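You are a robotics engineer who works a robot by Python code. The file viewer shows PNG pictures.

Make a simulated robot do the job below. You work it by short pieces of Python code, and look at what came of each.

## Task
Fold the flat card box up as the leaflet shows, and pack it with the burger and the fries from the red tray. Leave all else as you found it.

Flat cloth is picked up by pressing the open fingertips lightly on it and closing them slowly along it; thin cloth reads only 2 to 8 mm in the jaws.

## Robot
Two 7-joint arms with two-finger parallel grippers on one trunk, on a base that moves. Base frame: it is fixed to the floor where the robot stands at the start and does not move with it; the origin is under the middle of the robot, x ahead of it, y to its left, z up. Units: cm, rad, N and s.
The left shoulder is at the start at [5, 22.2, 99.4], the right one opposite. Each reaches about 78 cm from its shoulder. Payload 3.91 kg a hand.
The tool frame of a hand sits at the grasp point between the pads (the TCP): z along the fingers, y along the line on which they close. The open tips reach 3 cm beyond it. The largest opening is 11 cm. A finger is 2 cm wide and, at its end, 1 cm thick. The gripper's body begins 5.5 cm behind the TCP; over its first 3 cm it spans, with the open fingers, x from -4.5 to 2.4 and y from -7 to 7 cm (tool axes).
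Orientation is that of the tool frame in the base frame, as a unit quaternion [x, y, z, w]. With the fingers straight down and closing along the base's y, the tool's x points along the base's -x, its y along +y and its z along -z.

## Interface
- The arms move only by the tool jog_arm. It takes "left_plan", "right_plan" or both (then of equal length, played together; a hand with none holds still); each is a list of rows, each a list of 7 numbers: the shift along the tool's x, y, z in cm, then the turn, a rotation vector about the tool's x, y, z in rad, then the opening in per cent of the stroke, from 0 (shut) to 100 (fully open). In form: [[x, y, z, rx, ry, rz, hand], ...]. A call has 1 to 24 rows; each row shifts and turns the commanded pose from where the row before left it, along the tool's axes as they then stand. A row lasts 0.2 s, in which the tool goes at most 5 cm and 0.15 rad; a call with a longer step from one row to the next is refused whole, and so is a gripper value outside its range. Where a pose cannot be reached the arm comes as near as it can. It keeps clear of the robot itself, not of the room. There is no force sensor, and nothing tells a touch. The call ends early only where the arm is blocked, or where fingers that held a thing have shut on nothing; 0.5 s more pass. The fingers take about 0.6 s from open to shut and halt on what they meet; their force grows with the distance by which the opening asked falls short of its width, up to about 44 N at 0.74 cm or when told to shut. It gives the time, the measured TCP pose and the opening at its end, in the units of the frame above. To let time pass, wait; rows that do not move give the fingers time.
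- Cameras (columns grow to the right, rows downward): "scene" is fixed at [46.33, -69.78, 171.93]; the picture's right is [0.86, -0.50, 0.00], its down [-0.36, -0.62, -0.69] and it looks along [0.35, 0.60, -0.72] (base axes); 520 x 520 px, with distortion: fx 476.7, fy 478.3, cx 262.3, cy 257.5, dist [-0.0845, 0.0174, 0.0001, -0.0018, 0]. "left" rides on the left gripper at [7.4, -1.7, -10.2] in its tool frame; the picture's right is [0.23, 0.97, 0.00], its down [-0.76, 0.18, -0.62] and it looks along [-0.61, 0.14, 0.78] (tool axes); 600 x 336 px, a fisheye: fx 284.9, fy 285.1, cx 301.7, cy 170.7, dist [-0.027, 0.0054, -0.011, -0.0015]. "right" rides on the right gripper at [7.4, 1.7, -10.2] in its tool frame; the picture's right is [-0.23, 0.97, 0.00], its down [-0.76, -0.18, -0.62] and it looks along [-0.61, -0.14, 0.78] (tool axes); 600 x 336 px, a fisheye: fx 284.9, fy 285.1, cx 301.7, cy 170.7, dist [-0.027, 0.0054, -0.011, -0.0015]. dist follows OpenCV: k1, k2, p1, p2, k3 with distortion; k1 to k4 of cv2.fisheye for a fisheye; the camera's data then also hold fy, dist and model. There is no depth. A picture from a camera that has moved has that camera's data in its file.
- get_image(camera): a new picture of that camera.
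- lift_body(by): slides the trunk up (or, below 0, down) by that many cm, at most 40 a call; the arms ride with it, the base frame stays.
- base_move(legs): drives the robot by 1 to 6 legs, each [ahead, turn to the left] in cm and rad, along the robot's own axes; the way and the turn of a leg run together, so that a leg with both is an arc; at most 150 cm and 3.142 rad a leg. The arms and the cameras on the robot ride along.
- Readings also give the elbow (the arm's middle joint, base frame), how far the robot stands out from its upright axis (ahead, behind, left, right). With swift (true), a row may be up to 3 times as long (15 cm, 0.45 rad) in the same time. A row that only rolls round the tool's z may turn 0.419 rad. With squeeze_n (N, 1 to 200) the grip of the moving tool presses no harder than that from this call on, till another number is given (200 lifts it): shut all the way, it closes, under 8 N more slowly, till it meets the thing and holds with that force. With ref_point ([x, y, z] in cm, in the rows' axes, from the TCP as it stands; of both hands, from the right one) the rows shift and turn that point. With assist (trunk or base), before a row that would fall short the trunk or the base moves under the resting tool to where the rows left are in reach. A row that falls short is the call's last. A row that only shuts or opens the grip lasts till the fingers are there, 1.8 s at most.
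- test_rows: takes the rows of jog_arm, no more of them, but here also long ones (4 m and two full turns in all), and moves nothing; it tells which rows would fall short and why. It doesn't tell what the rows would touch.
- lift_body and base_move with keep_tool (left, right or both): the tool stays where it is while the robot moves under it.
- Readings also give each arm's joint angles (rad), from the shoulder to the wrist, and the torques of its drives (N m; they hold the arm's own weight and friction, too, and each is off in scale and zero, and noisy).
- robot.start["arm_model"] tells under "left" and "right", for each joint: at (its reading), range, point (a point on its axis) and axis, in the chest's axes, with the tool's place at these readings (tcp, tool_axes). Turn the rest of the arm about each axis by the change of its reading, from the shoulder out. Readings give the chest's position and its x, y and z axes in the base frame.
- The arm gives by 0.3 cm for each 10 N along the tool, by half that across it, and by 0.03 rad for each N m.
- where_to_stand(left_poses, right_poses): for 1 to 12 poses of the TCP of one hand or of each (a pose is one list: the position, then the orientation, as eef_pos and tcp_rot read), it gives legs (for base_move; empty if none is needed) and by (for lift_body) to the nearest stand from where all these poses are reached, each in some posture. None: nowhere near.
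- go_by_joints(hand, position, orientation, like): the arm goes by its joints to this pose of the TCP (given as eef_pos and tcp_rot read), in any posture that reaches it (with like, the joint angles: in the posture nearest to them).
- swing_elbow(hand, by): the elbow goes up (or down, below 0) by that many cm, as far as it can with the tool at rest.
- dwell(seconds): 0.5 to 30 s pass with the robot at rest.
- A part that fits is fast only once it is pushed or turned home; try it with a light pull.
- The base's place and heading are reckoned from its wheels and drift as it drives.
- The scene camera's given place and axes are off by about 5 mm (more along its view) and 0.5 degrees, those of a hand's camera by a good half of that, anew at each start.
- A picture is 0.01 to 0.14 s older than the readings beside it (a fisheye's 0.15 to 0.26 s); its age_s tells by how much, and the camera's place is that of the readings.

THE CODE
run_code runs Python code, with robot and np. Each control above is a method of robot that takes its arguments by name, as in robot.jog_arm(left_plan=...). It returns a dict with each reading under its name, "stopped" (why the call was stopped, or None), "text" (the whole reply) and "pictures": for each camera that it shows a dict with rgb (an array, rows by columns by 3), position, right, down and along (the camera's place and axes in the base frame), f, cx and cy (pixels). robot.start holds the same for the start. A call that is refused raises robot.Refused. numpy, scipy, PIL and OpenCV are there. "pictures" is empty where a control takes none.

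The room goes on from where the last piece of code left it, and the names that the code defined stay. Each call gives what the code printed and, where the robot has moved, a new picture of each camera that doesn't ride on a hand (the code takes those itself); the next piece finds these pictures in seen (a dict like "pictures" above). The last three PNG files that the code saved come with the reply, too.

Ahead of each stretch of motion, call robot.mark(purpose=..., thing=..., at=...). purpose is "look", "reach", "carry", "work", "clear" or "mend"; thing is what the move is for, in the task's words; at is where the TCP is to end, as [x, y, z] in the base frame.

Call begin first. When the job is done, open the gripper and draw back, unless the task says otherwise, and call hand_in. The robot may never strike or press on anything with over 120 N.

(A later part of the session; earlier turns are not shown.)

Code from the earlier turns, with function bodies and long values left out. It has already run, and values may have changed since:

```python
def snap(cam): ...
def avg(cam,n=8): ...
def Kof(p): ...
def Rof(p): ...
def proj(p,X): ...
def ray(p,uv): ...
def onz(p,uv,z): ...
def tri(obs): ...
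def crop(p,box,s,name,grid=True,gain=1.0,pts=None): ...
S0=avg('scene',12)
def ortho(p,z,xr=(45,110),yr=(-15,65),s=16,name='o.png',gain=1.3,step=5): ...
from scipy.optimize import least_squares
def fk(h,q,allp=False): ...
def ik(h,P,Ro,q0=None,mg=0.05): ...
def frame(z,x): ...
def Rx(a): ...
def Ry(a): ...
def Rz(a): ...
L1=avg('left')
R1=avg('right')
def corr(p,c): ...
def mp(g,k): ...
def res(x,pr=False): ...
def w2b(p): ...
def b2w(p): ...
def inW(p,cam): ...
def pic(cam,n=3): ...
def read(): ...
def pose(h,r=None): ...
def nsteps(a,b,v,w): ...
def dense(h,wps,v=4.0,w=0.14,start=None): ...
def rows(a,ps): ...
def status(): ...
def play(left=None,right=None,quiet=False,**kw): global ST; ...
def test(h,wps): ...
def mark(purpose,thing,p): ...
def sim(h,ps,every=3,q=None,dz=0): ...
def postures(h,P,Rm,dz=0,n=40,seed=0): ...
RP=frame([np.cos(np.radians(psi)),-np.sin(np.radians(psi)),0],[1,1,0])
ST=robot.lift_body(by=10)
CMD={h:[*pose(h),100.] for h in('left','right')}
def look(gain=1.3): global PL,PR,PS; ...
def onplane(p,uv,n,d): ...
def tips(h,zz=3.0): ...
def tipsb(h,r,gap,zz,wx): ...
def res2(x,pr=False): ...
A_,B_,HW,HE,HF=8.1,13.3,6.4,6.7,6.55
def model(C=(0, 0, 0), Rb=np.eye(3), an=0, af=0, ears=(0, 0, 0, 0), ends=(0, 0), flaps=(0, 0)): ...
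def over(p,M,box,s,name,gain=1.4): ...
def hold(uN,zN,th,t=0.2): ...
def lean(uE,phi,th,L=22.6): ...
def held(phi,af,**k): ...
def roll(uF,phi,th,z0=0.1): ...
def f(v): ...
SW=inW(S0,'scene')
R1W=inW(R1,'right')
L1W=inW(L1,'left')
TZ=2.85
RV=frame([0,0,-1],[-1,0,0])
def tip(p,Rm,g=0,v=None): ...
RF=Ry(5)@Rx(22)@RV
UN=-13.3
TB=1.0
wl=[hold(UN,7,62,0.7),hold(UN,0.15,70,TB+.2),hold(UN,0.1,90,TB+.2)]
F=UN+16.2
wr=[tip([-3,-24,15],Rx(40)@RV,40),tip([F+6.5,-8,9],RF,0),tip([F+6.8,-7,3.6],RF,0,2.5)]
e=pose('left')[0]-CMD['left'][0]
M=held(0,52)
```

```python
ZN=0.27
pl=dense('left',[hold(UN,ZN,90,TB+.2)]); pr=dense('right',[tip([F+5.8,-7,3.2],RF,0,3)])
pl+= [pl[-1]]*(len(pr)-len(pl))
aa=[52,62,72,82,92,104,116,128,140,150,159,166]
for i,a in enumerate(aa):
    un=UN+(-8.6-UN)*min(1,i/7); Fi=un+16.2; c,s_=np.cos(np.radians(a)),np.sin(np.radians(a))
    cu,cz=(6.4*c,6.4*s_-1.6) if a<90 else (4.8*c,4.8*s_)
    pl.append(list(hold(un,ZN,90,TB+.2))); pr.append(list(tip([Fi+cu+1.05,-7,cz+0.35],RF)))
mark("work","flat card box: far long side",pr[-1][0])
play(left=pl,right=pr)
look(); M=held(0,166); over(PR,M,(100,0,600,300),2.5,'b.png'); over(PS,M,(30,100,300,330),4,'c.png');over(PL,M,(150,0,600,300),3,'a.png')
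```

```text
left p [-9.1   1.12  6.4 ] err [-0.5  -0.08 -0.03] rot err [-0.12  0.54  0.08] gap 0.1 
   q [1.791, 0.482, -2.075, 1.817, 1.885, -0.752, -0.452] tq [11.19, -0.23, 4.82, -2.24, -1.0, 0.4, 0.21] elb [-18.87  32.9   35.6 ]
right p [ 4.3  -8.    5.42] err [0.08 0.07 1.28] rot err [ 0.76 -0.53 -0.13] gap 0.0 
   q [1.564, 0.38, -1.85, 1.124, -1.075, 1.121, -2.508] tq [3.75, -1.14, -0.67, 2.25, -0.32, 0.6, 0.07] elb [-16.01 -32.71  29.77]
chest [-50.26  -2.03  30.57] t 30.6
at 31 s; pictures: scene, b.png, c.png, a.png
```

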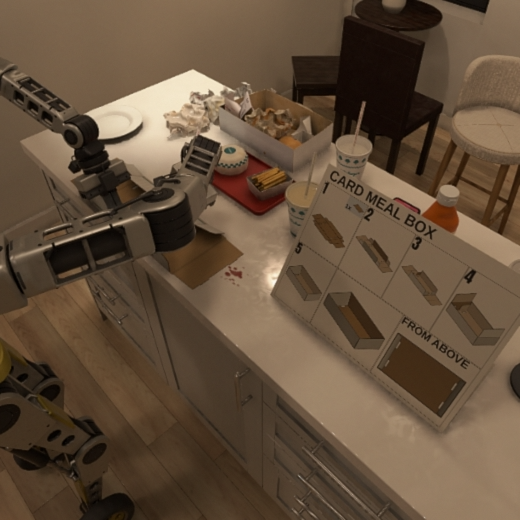

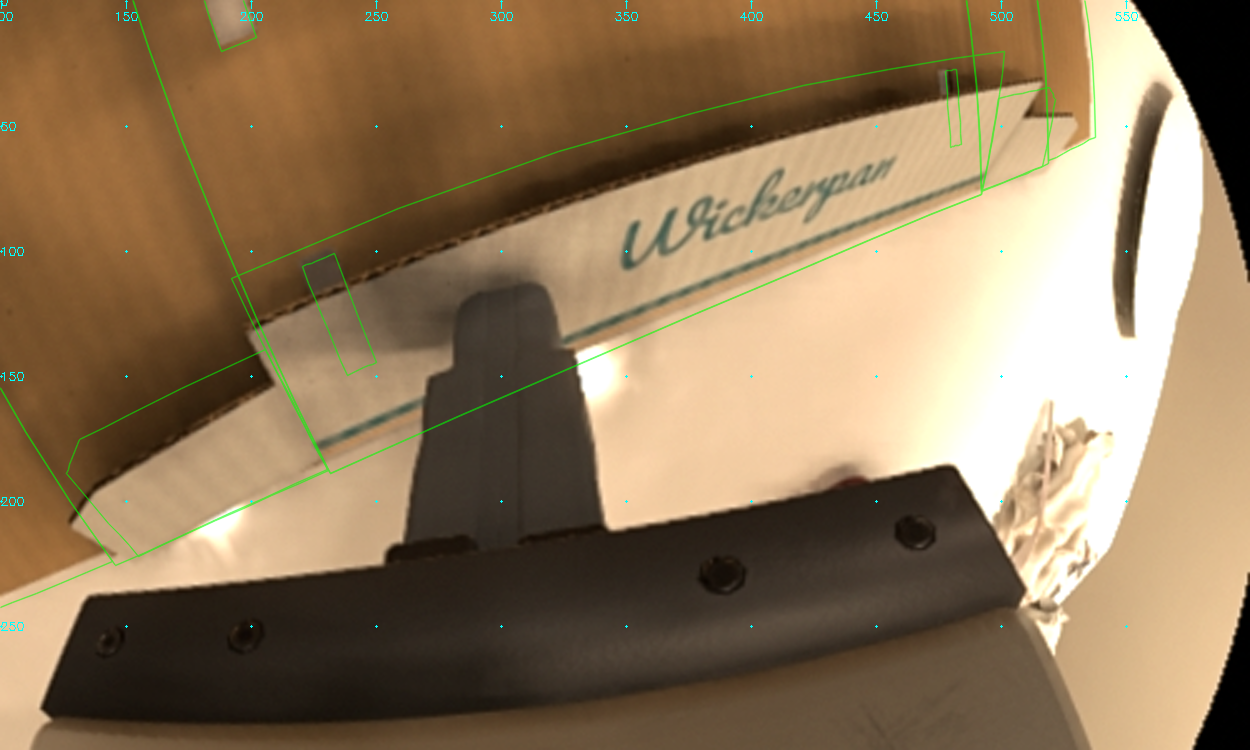

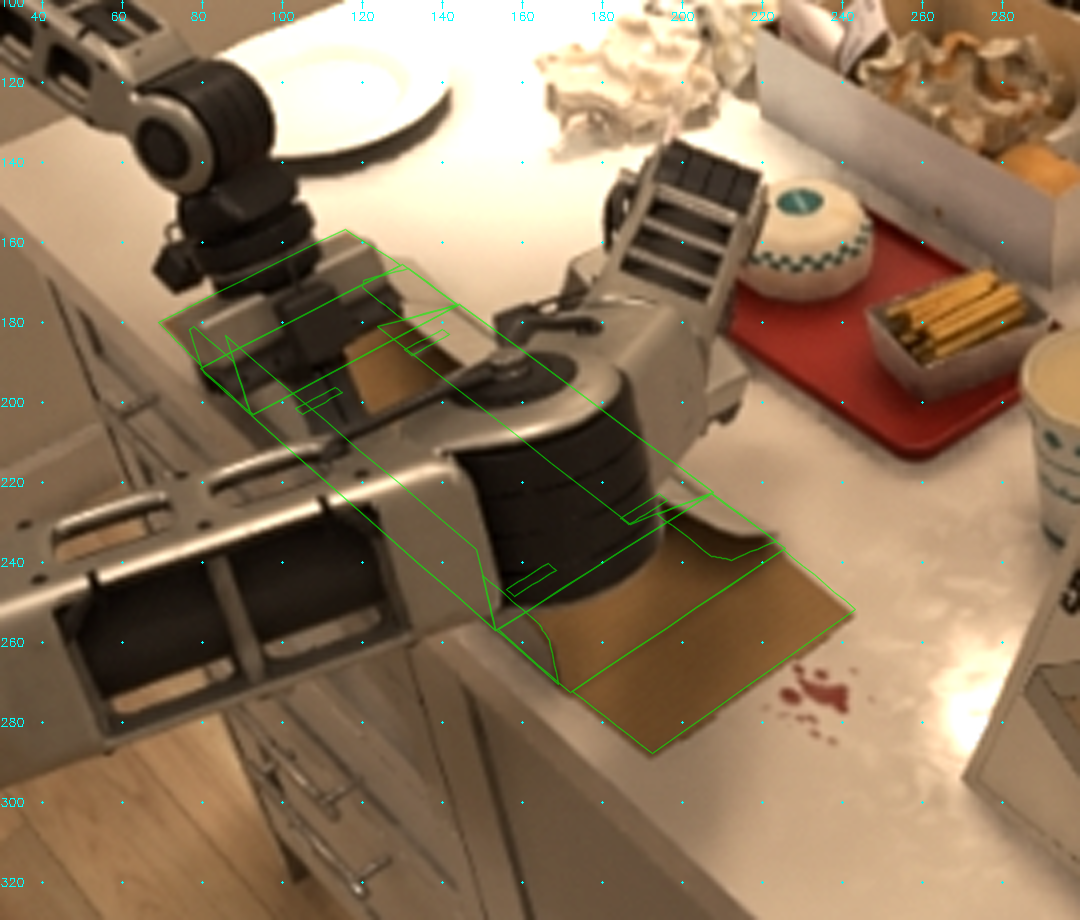

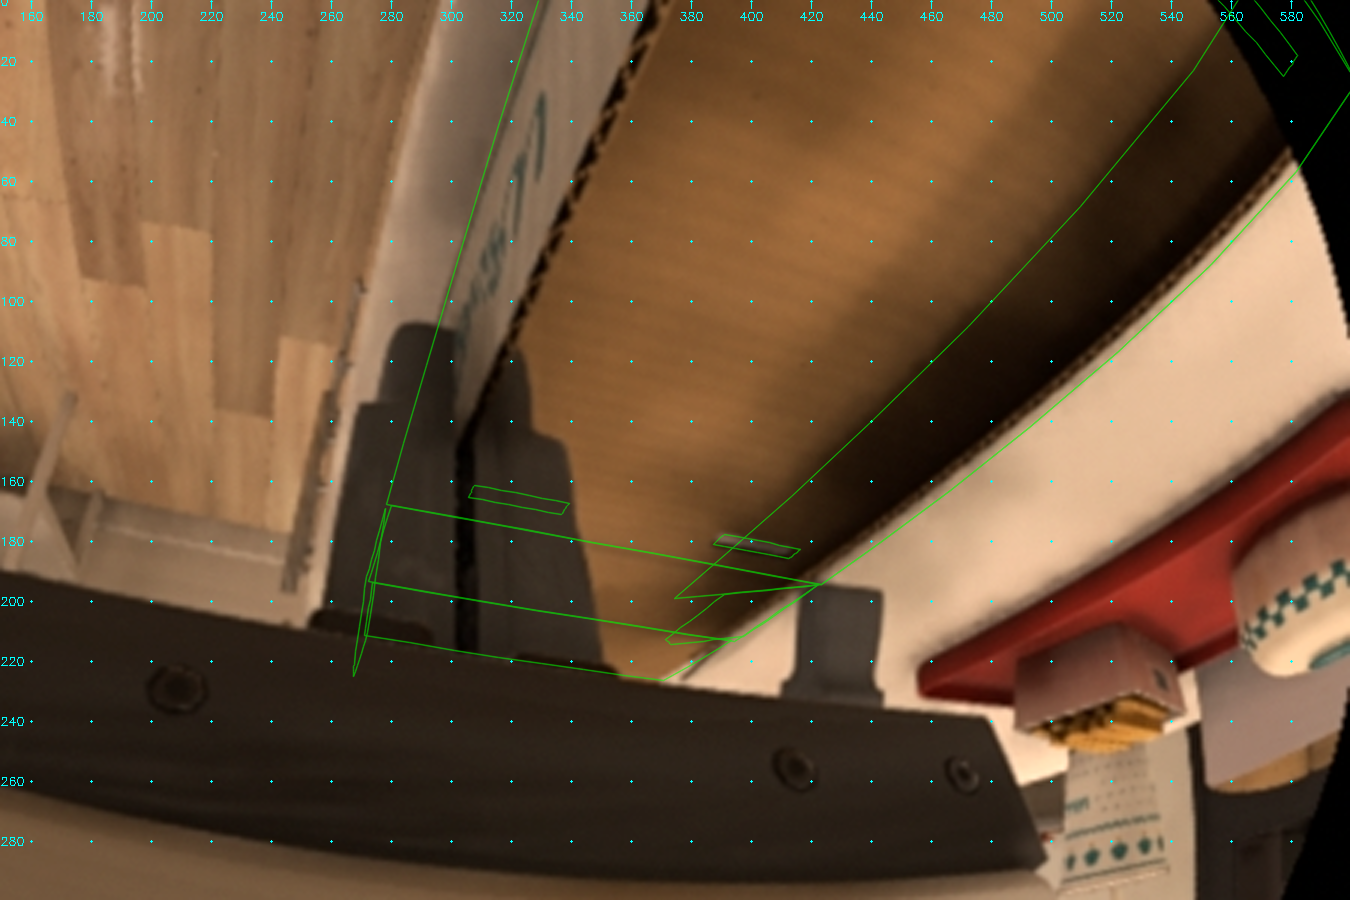

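```python
Fi=-8.8+16.2
Mh=lambda a,ST_=ST:None
p0,R0_=pose('left'); PRa=PR
Cfit=held(0,0)['floor'].mean(0)
wr=[tip([Fi-2.6,-7,4.2],RF,0,1.5),tip([Fi-0.3,-7,6.3],RF,0,2),tip([Fi+1.6,-9,8.5],RF,0,3),tip([Fi+2.0,-16.5,9.5],Rx(22)@RV,0)]
mark("clear","flat card box: far long side",wr[-1][0])
play(right=dense('right',wr))
def f(v):
    M=model(Cfit,af=v[0]); return (proj(PRa,[M['f'][3],M['f'][2]])-[[198,130],[516,31.5]]).ravel()
s=least_squares(f,[145]);print(s.x,s.fun)
look(); M=held(0,80); over(PR,M,(100,0,600,300),2.5,'b.png'); over(PS,M,(30,100,300,330),4,'c.png');over(PL,M,(150,0,600,300),3,'a.png')
```

```text
left p [-8.85  1.03  6.43] err [-0.25 -0.17  0.  ] rot err [-0.07  0.33  0.29] gap 0.1 
   q [1.799, 0.482, -2.075, 1.82, 1.88, -0.75, -0.442] tq [10.24, -0.22, 4.3, -1.32, -0.64, 0.04, 0.1] elb [-18.87  32.9   35.6 ]
right p [  9.25 -17.81  12.63] err [-0.15 -0.24  0.49] rot err [0.22 0.25 0.11] gap 0.0 
   q [1.677, 0.482, -1.824, 0.935, -1.014, 1.311, -2.758] tq [13.86, -0.95, 4.31, -0.34, 0.41, -0.12, 0.12] elb [-16.83 -35.76  32.68]
chest [-50.05  -2.01  30.36] t 33.4
[150.29] [-0.77  1.42 -0.47 -2.03]
at 33 s; pictures: scene, b.png, c.png, a.png
```

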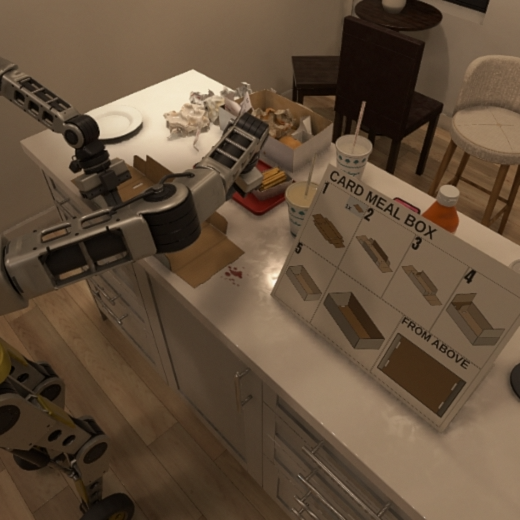

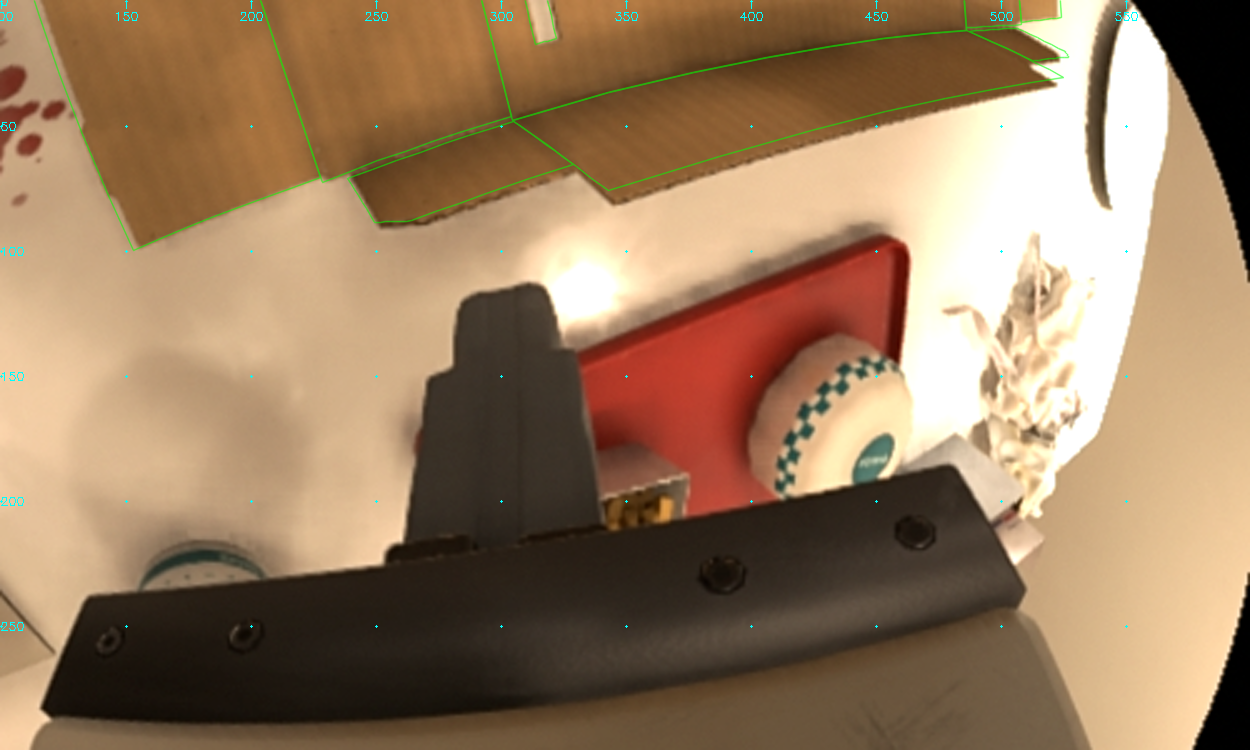

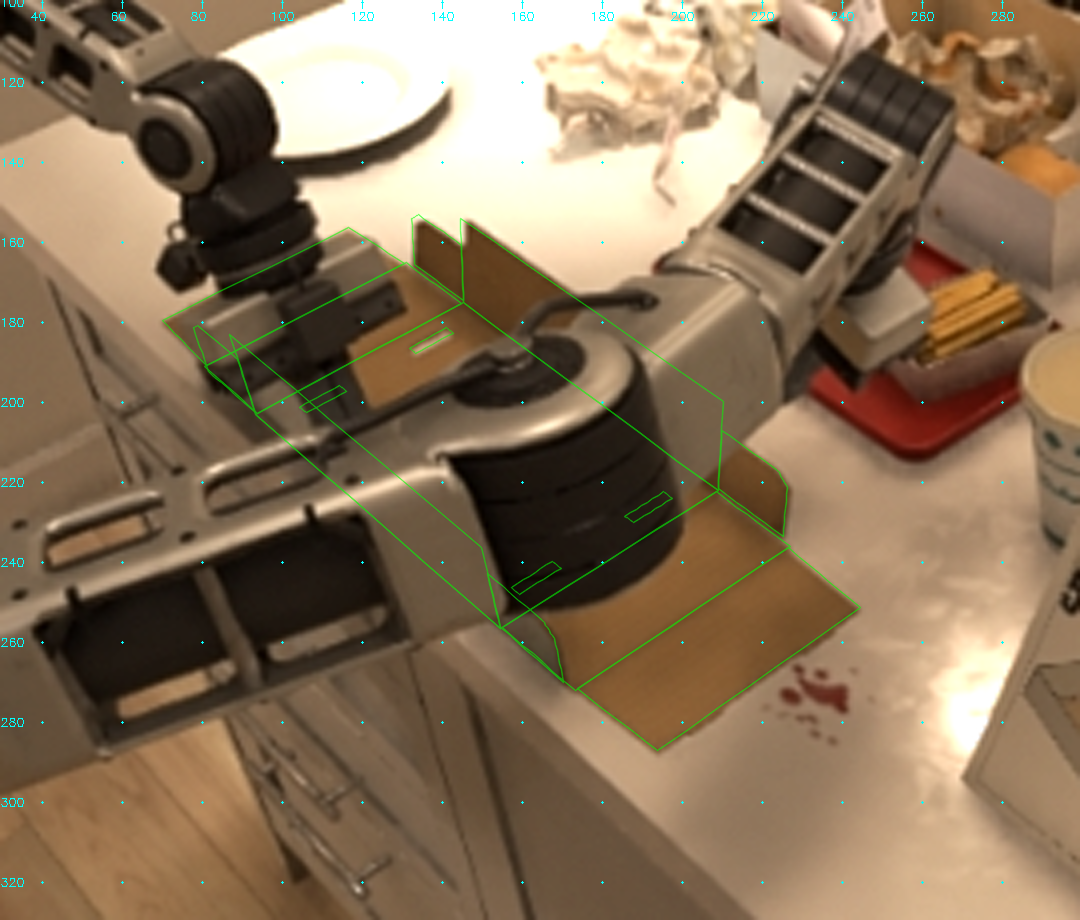

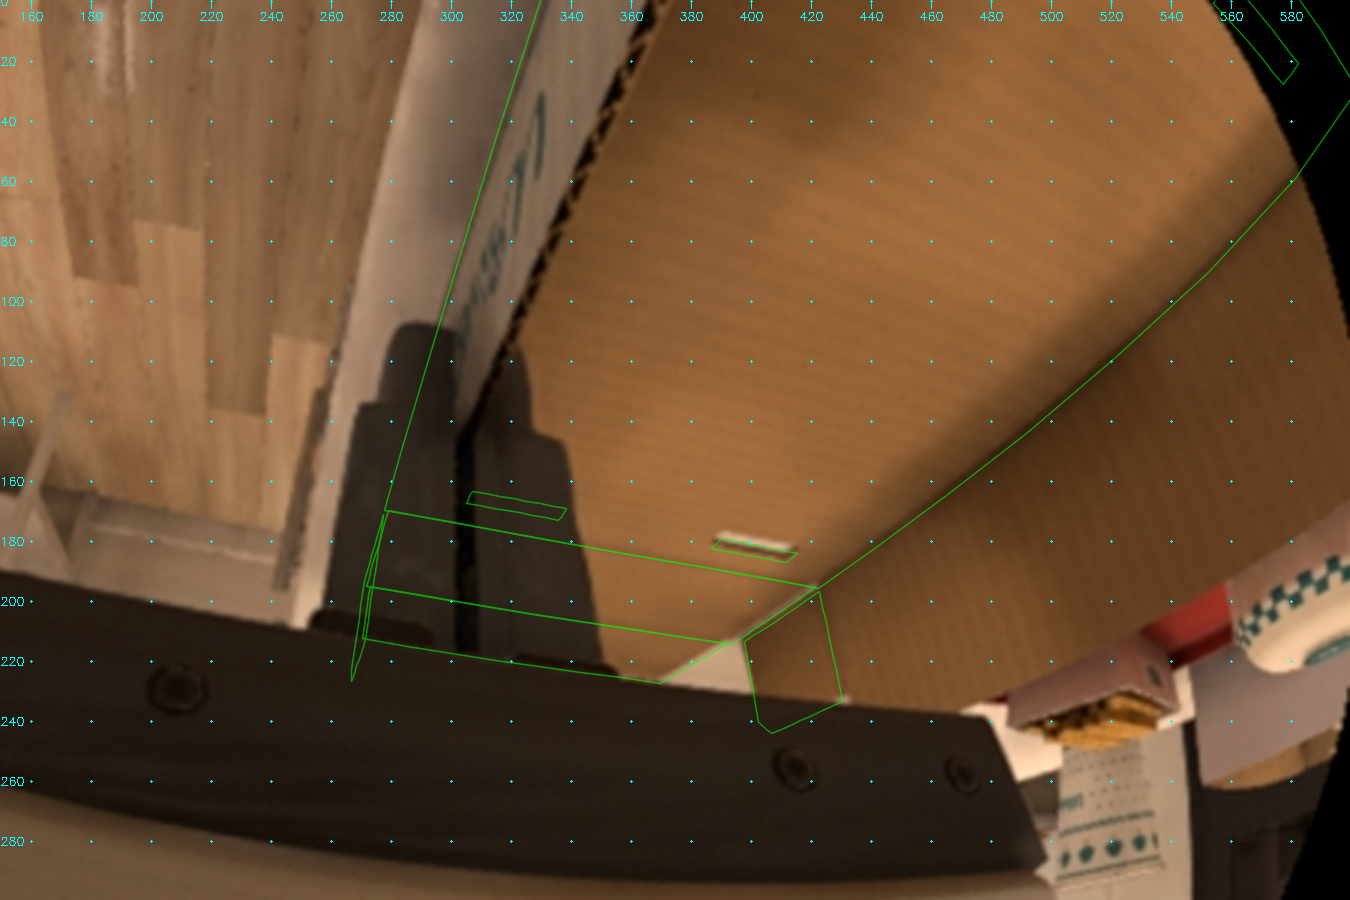

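```python
def sync(*hs):
    for h in hs: CMD[h][:2]=pose(h)
sync('right')
RH=Rx(27)@RV
wr=[tip([2,-11,8],RH,0,4.5),tip([-0.5,-7,2],RH,0,4),tip([-0.5,-7,0.1],RH,0,1)]
RL=Ry(90)@RP
wl=[([-8.0,1.2,6.6],RL,20),([-6.4,1.6,7.6],RL,40)]
for a in (105,120,132,141,146.5):
    r_=np.radians(a); wl.append(([-8.7-4.6*np.cos(r_)-0.1+2.2,2,0.22+4.6*np.sin(r_)+3.0],RL,40))
test('right',wr);test('left',wl)
mark("reach","flat card box: floor",wr[-1][0]); play(right=dense('right',wr))
mark("work","flat card box: near long side",wl[-1][0]); play(left=dense('left',wl))
CB=np.array([-0.75,1.0,0.1])
look(); M=model(CB,an=147,af=77.5); over(PR,M,(100,0,600,300),2.5,'b.png'); over(PS,M,(30,100,300,330),4,'c.png');over(PL,M,(150,0,600,300),3,'a.png')
```

```text
every row is in reach
every row is in reach
left p [-8.88  1.03  6.43] err [-0.28 -0.17  0.  ] rot err [-0.09 -0.01  0.26] gap 0.1 
   q [1.794, 0.48, -2.08, 1.817, 1.873, -0.742, -0.44] tq [10.75, -1.13, 4.36, -0.22, -0.34, 0.0, 0.22] elb [-19.01  32.93  35.74]
right p [-0.62 -8.36  3.21] err [-0.12 -0.07  0.57] rot err [ 0.25 -0.35  0.01] gap 0.0 
   q [1.557, 0.555, -1.911, 1.478, -1.192, 0.862, -2.386] tq [4.98, -0.62, 0.97, 0.64, -0.56, -0.22, 0.1] elb [-18.04 -37.66  29.51]
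chest [-50.24  -2.13  30.58] t 35.1
left p [-3.04  2.09  5.86] err [-0.28  0.09  0.1 ] rot err [0.05 0.53 0.15] gap 4.51 
   q [1.709, 0.442, -2.012, 1.552, 2.002, -0.852, -0.681] tq [12.22, -0.72, 5.34, -2.19, -0.89, 0.75, -0.06] elb [-18.17  32.05  33.44]
right p [-0.5  -8.23  2.95] err [0.   0.07 0.31] rot err [ 0.44 -0.59 -0.05] gap 0.0 
   q [1.559, 0.557, -1.909, 1.48, -1.192, 0.859, -2.382] tq [4.38, -1.3, 0.44, 0.54, -0.59, -0.25, 0.27] elb [-18.2  -37.78  29.5 ]
chest [-50.24  -2.08  30.43] t 36.9
at 37 s; pictures: scene, b.png, c.png, a.png
```

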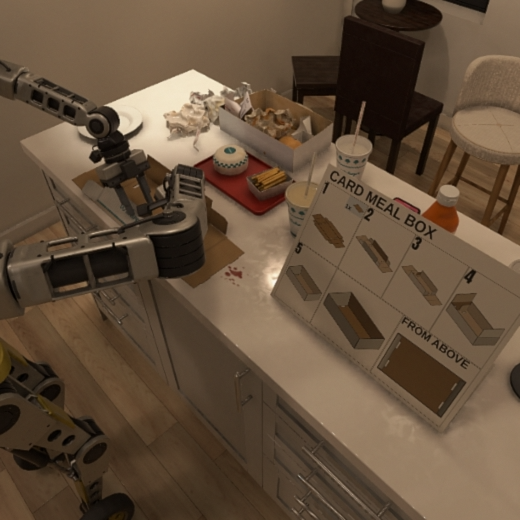

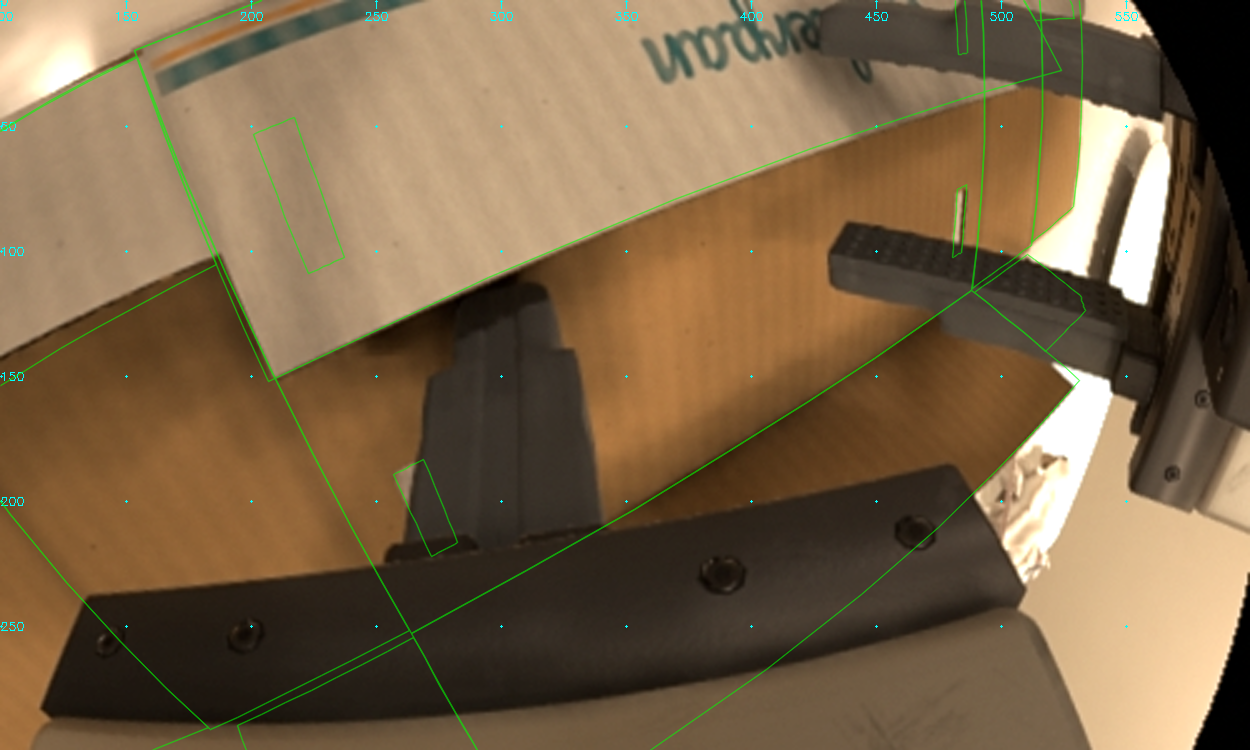

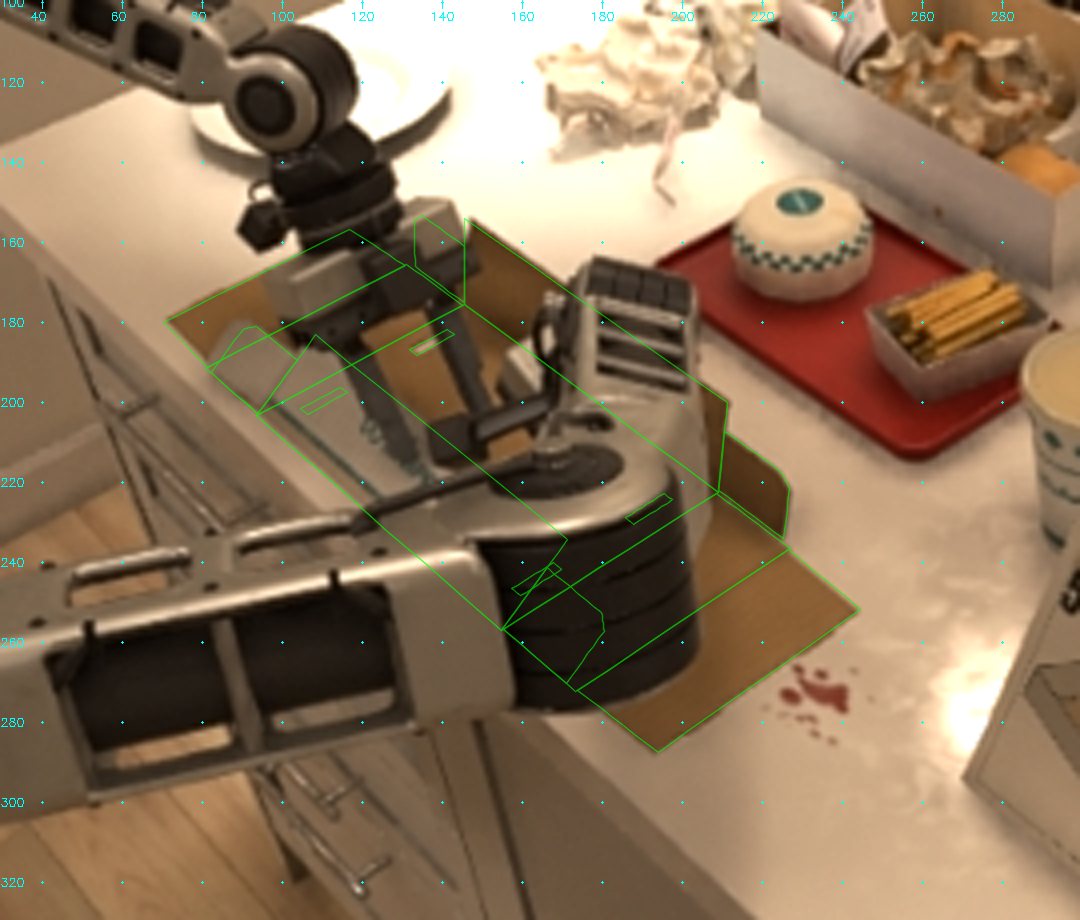

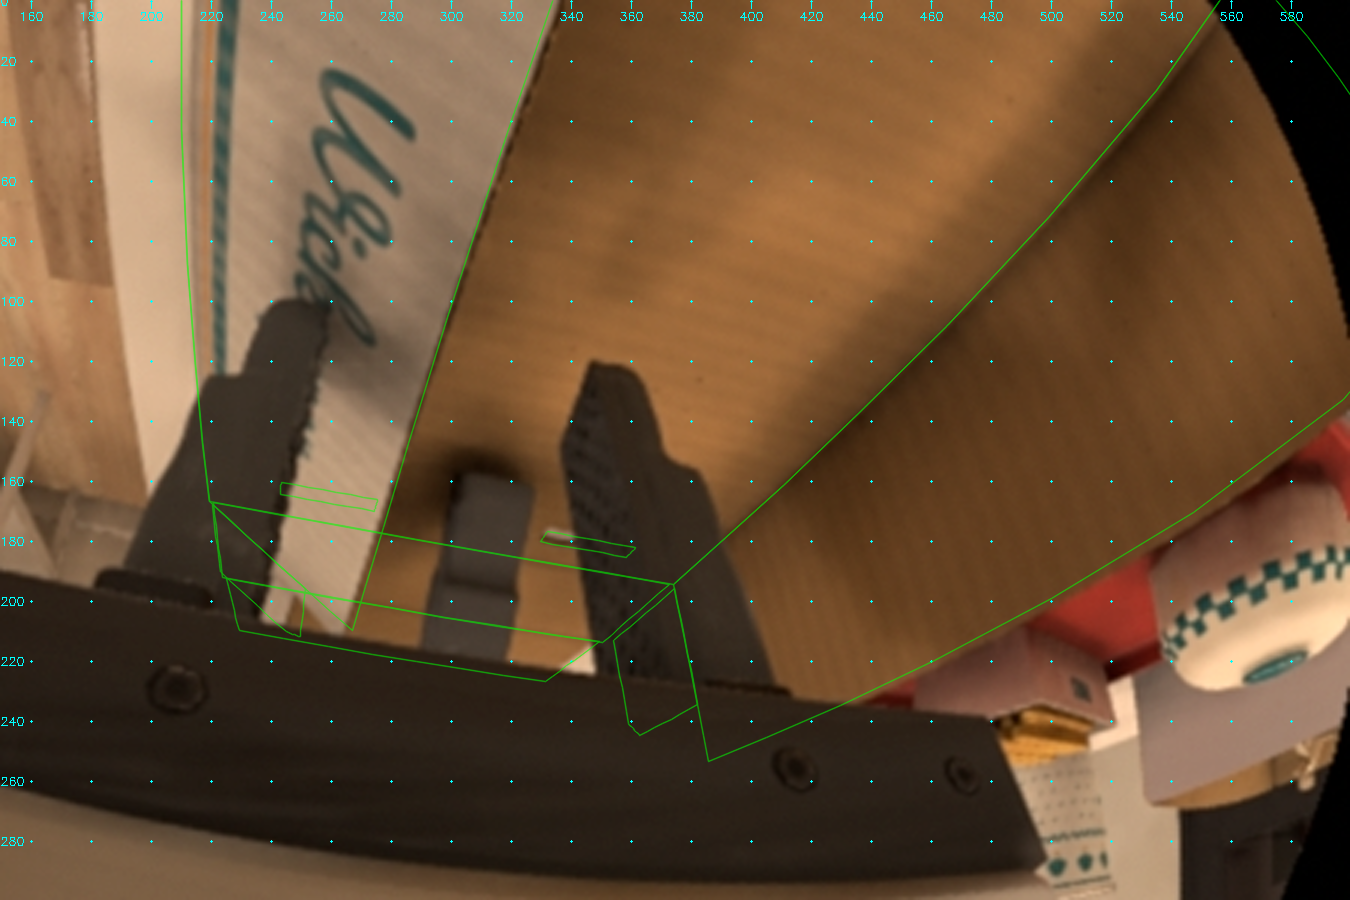

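```python
RE=frame([0,-np.sin(np.radians(6)),-np.cos(np.radians(6))],[0,1,0])
wl=[([-4.6,2.5,8.2],RL,40),([-7,5,11.3],RL,30),tip([-11.5,16.5,8.0],RE,0,4.5),tip([-12.6,18.6,5],RE,0)]
def earpath(su,st,Rm,emax=135,r=4.3,z=1.9,C=None,e0=0):
    C=CB if C is None else C; o=[]
    for e in np.linspace(e0,emax,int(np.ceil((emax-e0)/19))+1):
        a=np.radians(e); g=np.array([-su*np.sin(a),st*np.cos(a)]); n=np.array([-su*np.cos(a),-st*np.sin(a)])
        h=0.95*(abs(n[0])+abs(n[1]))+0.1
        p=C[:2]+[su*(A_+0.55),st*B_]+r*g-h*n
        o.append(tip([p[0],p[1],z],Rm))
    return o
ep=earpath(-1,1,RE,emax=115)
test('left',wl+ep+[tip([10.5,18.6,8],RE),tip([10.5,18.6,2],RE)])
mark("reach","flat card box: near left ear",wl[-1][0]); play(left=dense('left',wl),quiet=True)
PLa=pic('left',1)
mark("work","flat card box: near left ear",ep[-1][0]); play(left=dense('left',[tip([-11.8,18.6,1.9],RE)]+ep))
look(); M=model(CB,an=76,af=77.5,ears=(115,0,0,0)); over(PR,M,(300,0,600,200),4,'b.png'); over(PS,M,(30,120,200,260),7,'c.png');over(PL,M,(150,0,600,300),3,'a.png')
```

```text
every row is in reach
left p [-5.08 13.94  4.52] err [-0.15 -0.08 -0.21] rot err [ 0.11 -0.07  0.3 ] gap 0.01 
   q [1.756, 0.644, -2.058, 1.714, 1.737, -1.096, -0.599] tq [11.86, -1.34, 6.62, -0.21, -0.16, 0.18, 0.07] elb [-21.06  37.13  34.04]
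right p [-0.46 -8.2   2.95] err [0.04 0.09 0.31] rot err [ 0.46 -0.43 -0.25] gap 0.0 
   q [1.56, 0.557, -1.908, 1.482, -1.19, 0.86, -2.381] tq [4.41, -1.15, 0.18, -0.13, -0.7, -0.06, 0.06] elb [-18.2  -37.78  29.5 ]
chest [-50.31  -2.15  30.48] t 42.4
at 42 s; pictures: scene, b.png, c.png, a.png
```

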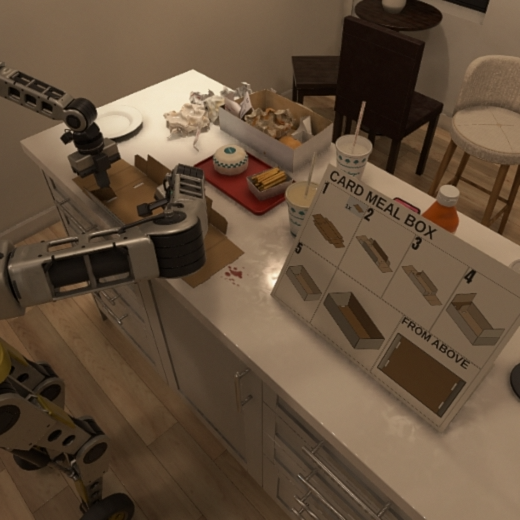

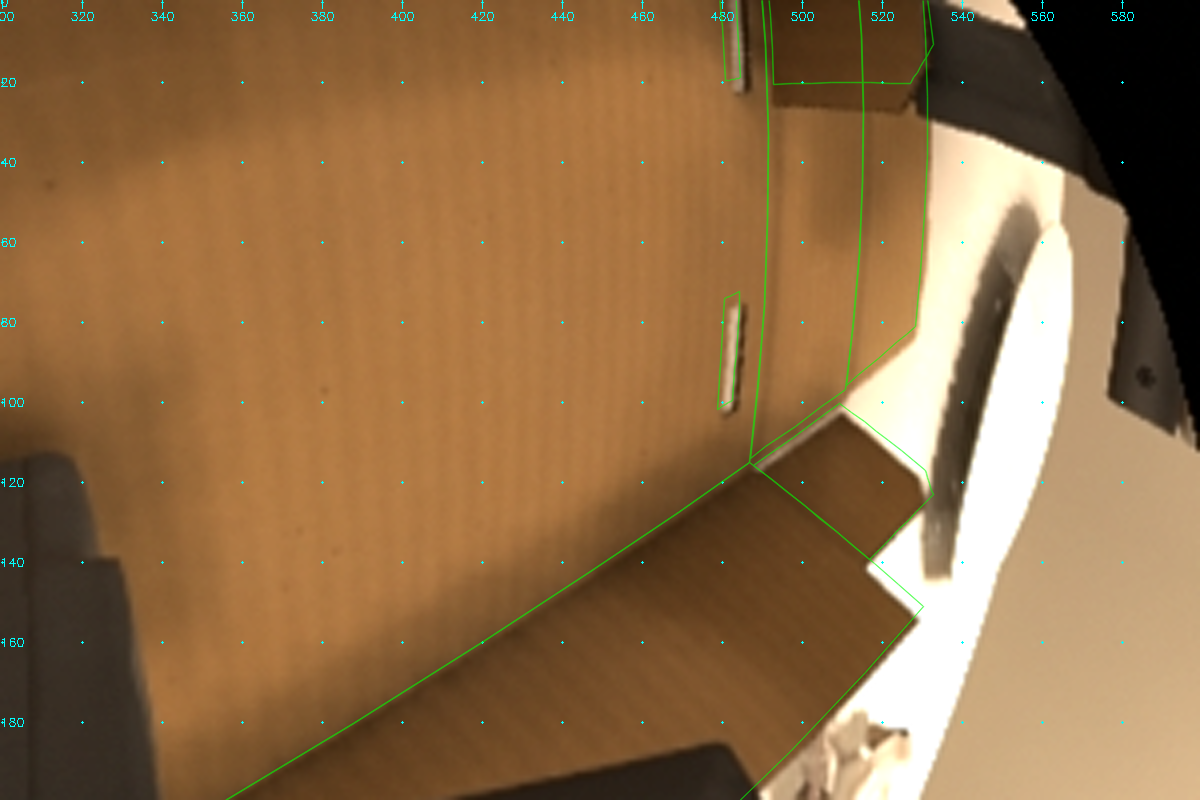

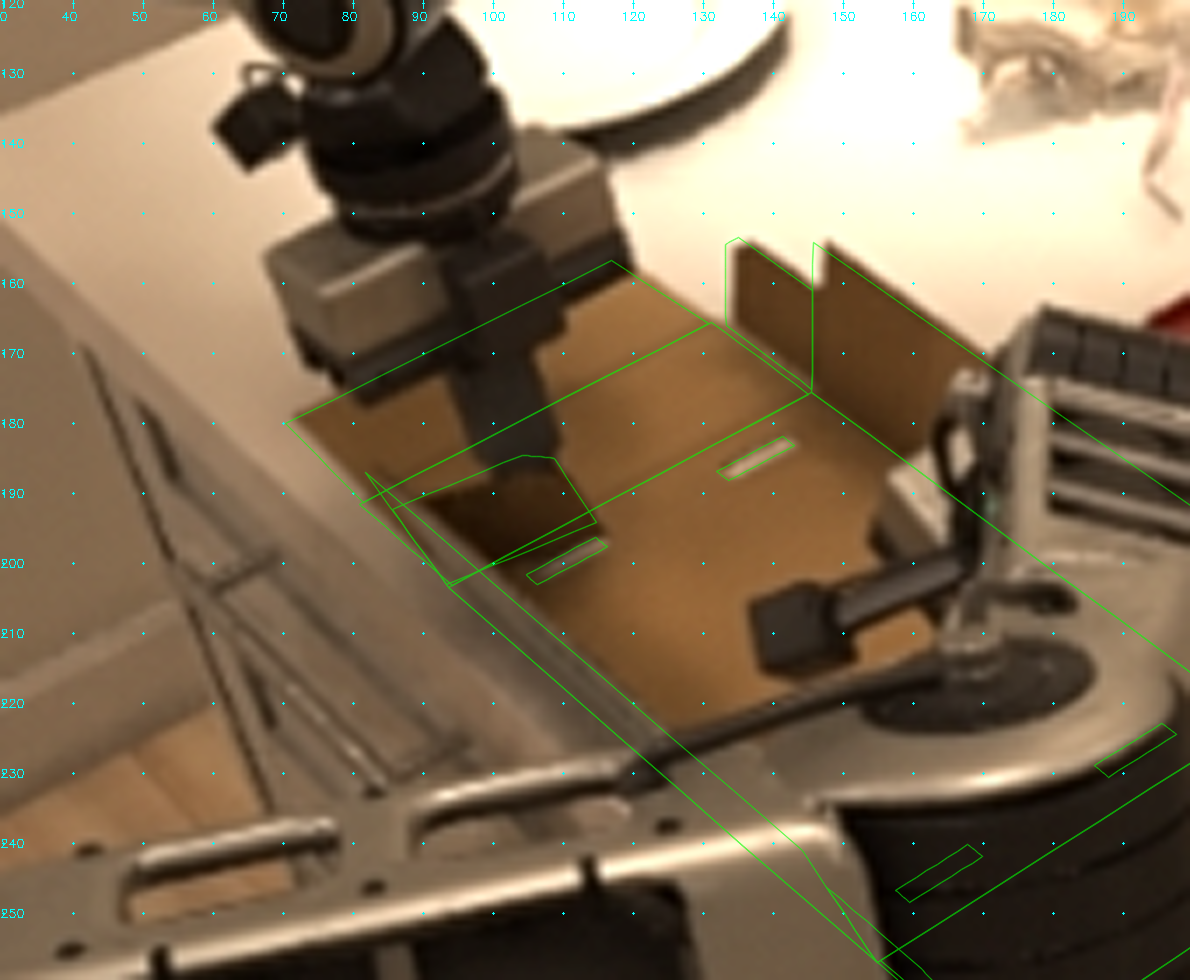

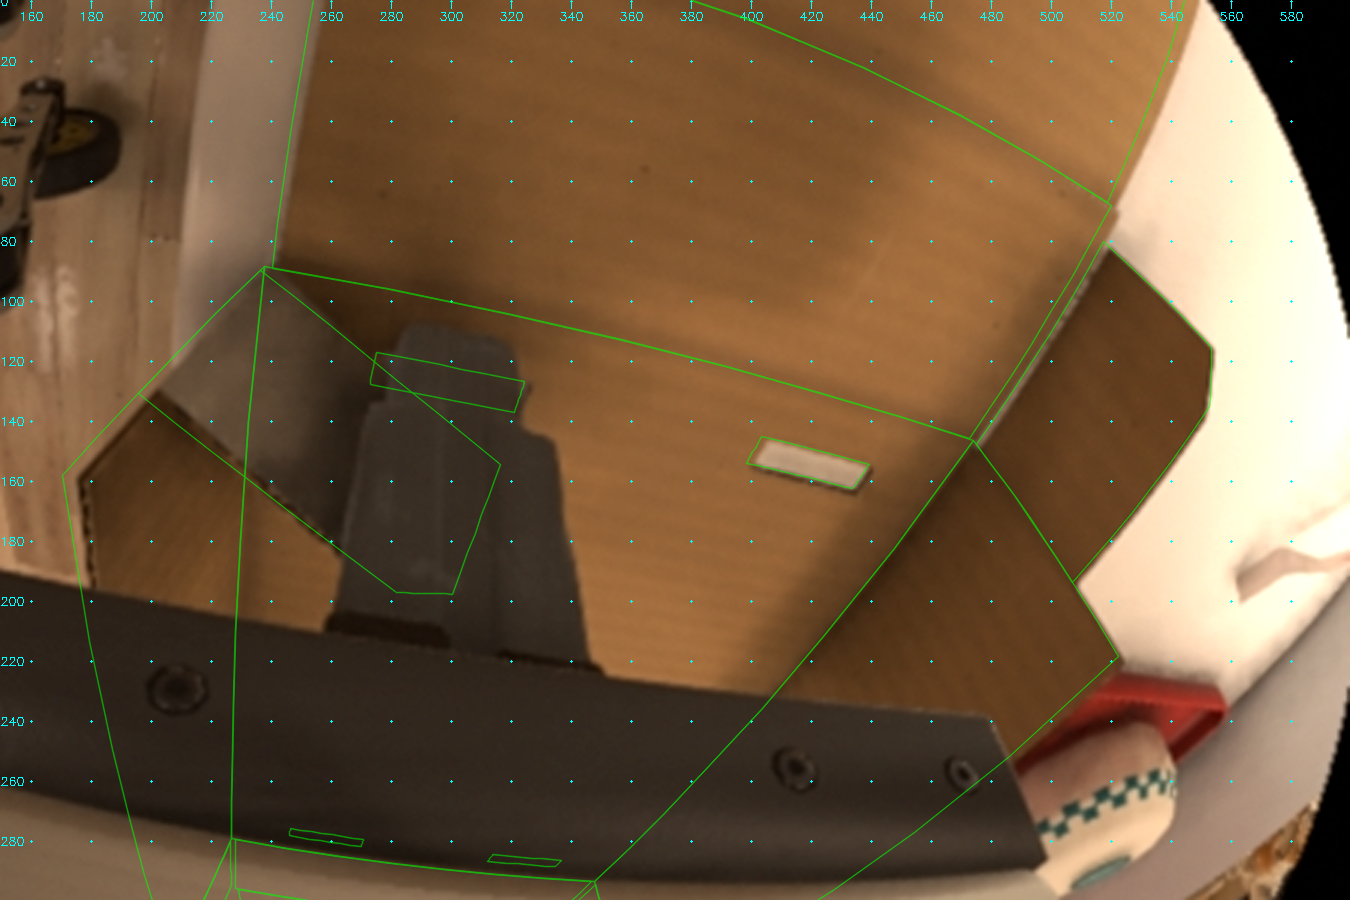

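```python
CB=np.array([-0.6,1.0,0.1])
ep=earpath(-1,1,RE,emax=137,e0=126)
mark("work","flat card box: near left ear",ep[-1][0]); play(left=dense('left',ep))
look(); M=model(CB,an=76,af=77.5,ears=(139,0,0,0)); over(PR,M,(300,0,600,200),4,'b.png'); over(PS,M,(30,120,200,260),7,'c.png');over(PL,M,(150,0,600,300),3,'a.png')
```

```text
left p [-5.35 12.47  4.55] err [-0.09  0.03 -0.18] rot err [ 0.02 -0.14  0.31] gap 0.01 
   q [1.752, 0.611, -2.046, 1.724, 1.73, -1.096, -0.552] tq [12.94, -1.25, 6.67, 0.19, -0.09, 0.19, 0.06] elb [-20.64  36.39  33.82]
right p [-0.46 -8.2   2.95] err [0.04 0.09 0.31] rot err [ 0.46 -0.43 -0.25] gap 0.0 
   q [1.56, 0.557, -1.908, 1.482, -1.19, 0.86, -2.381] tq [4.88, -0.71, 0.18, 0.15, -0.65, 0.04, 0.08] elb [-18.2  -37.78  29.5 ]
chest [-50.31  -2.14  30.48] t 43.1
at 43 s; pictures: scene, b.png, c.png, a.png
```

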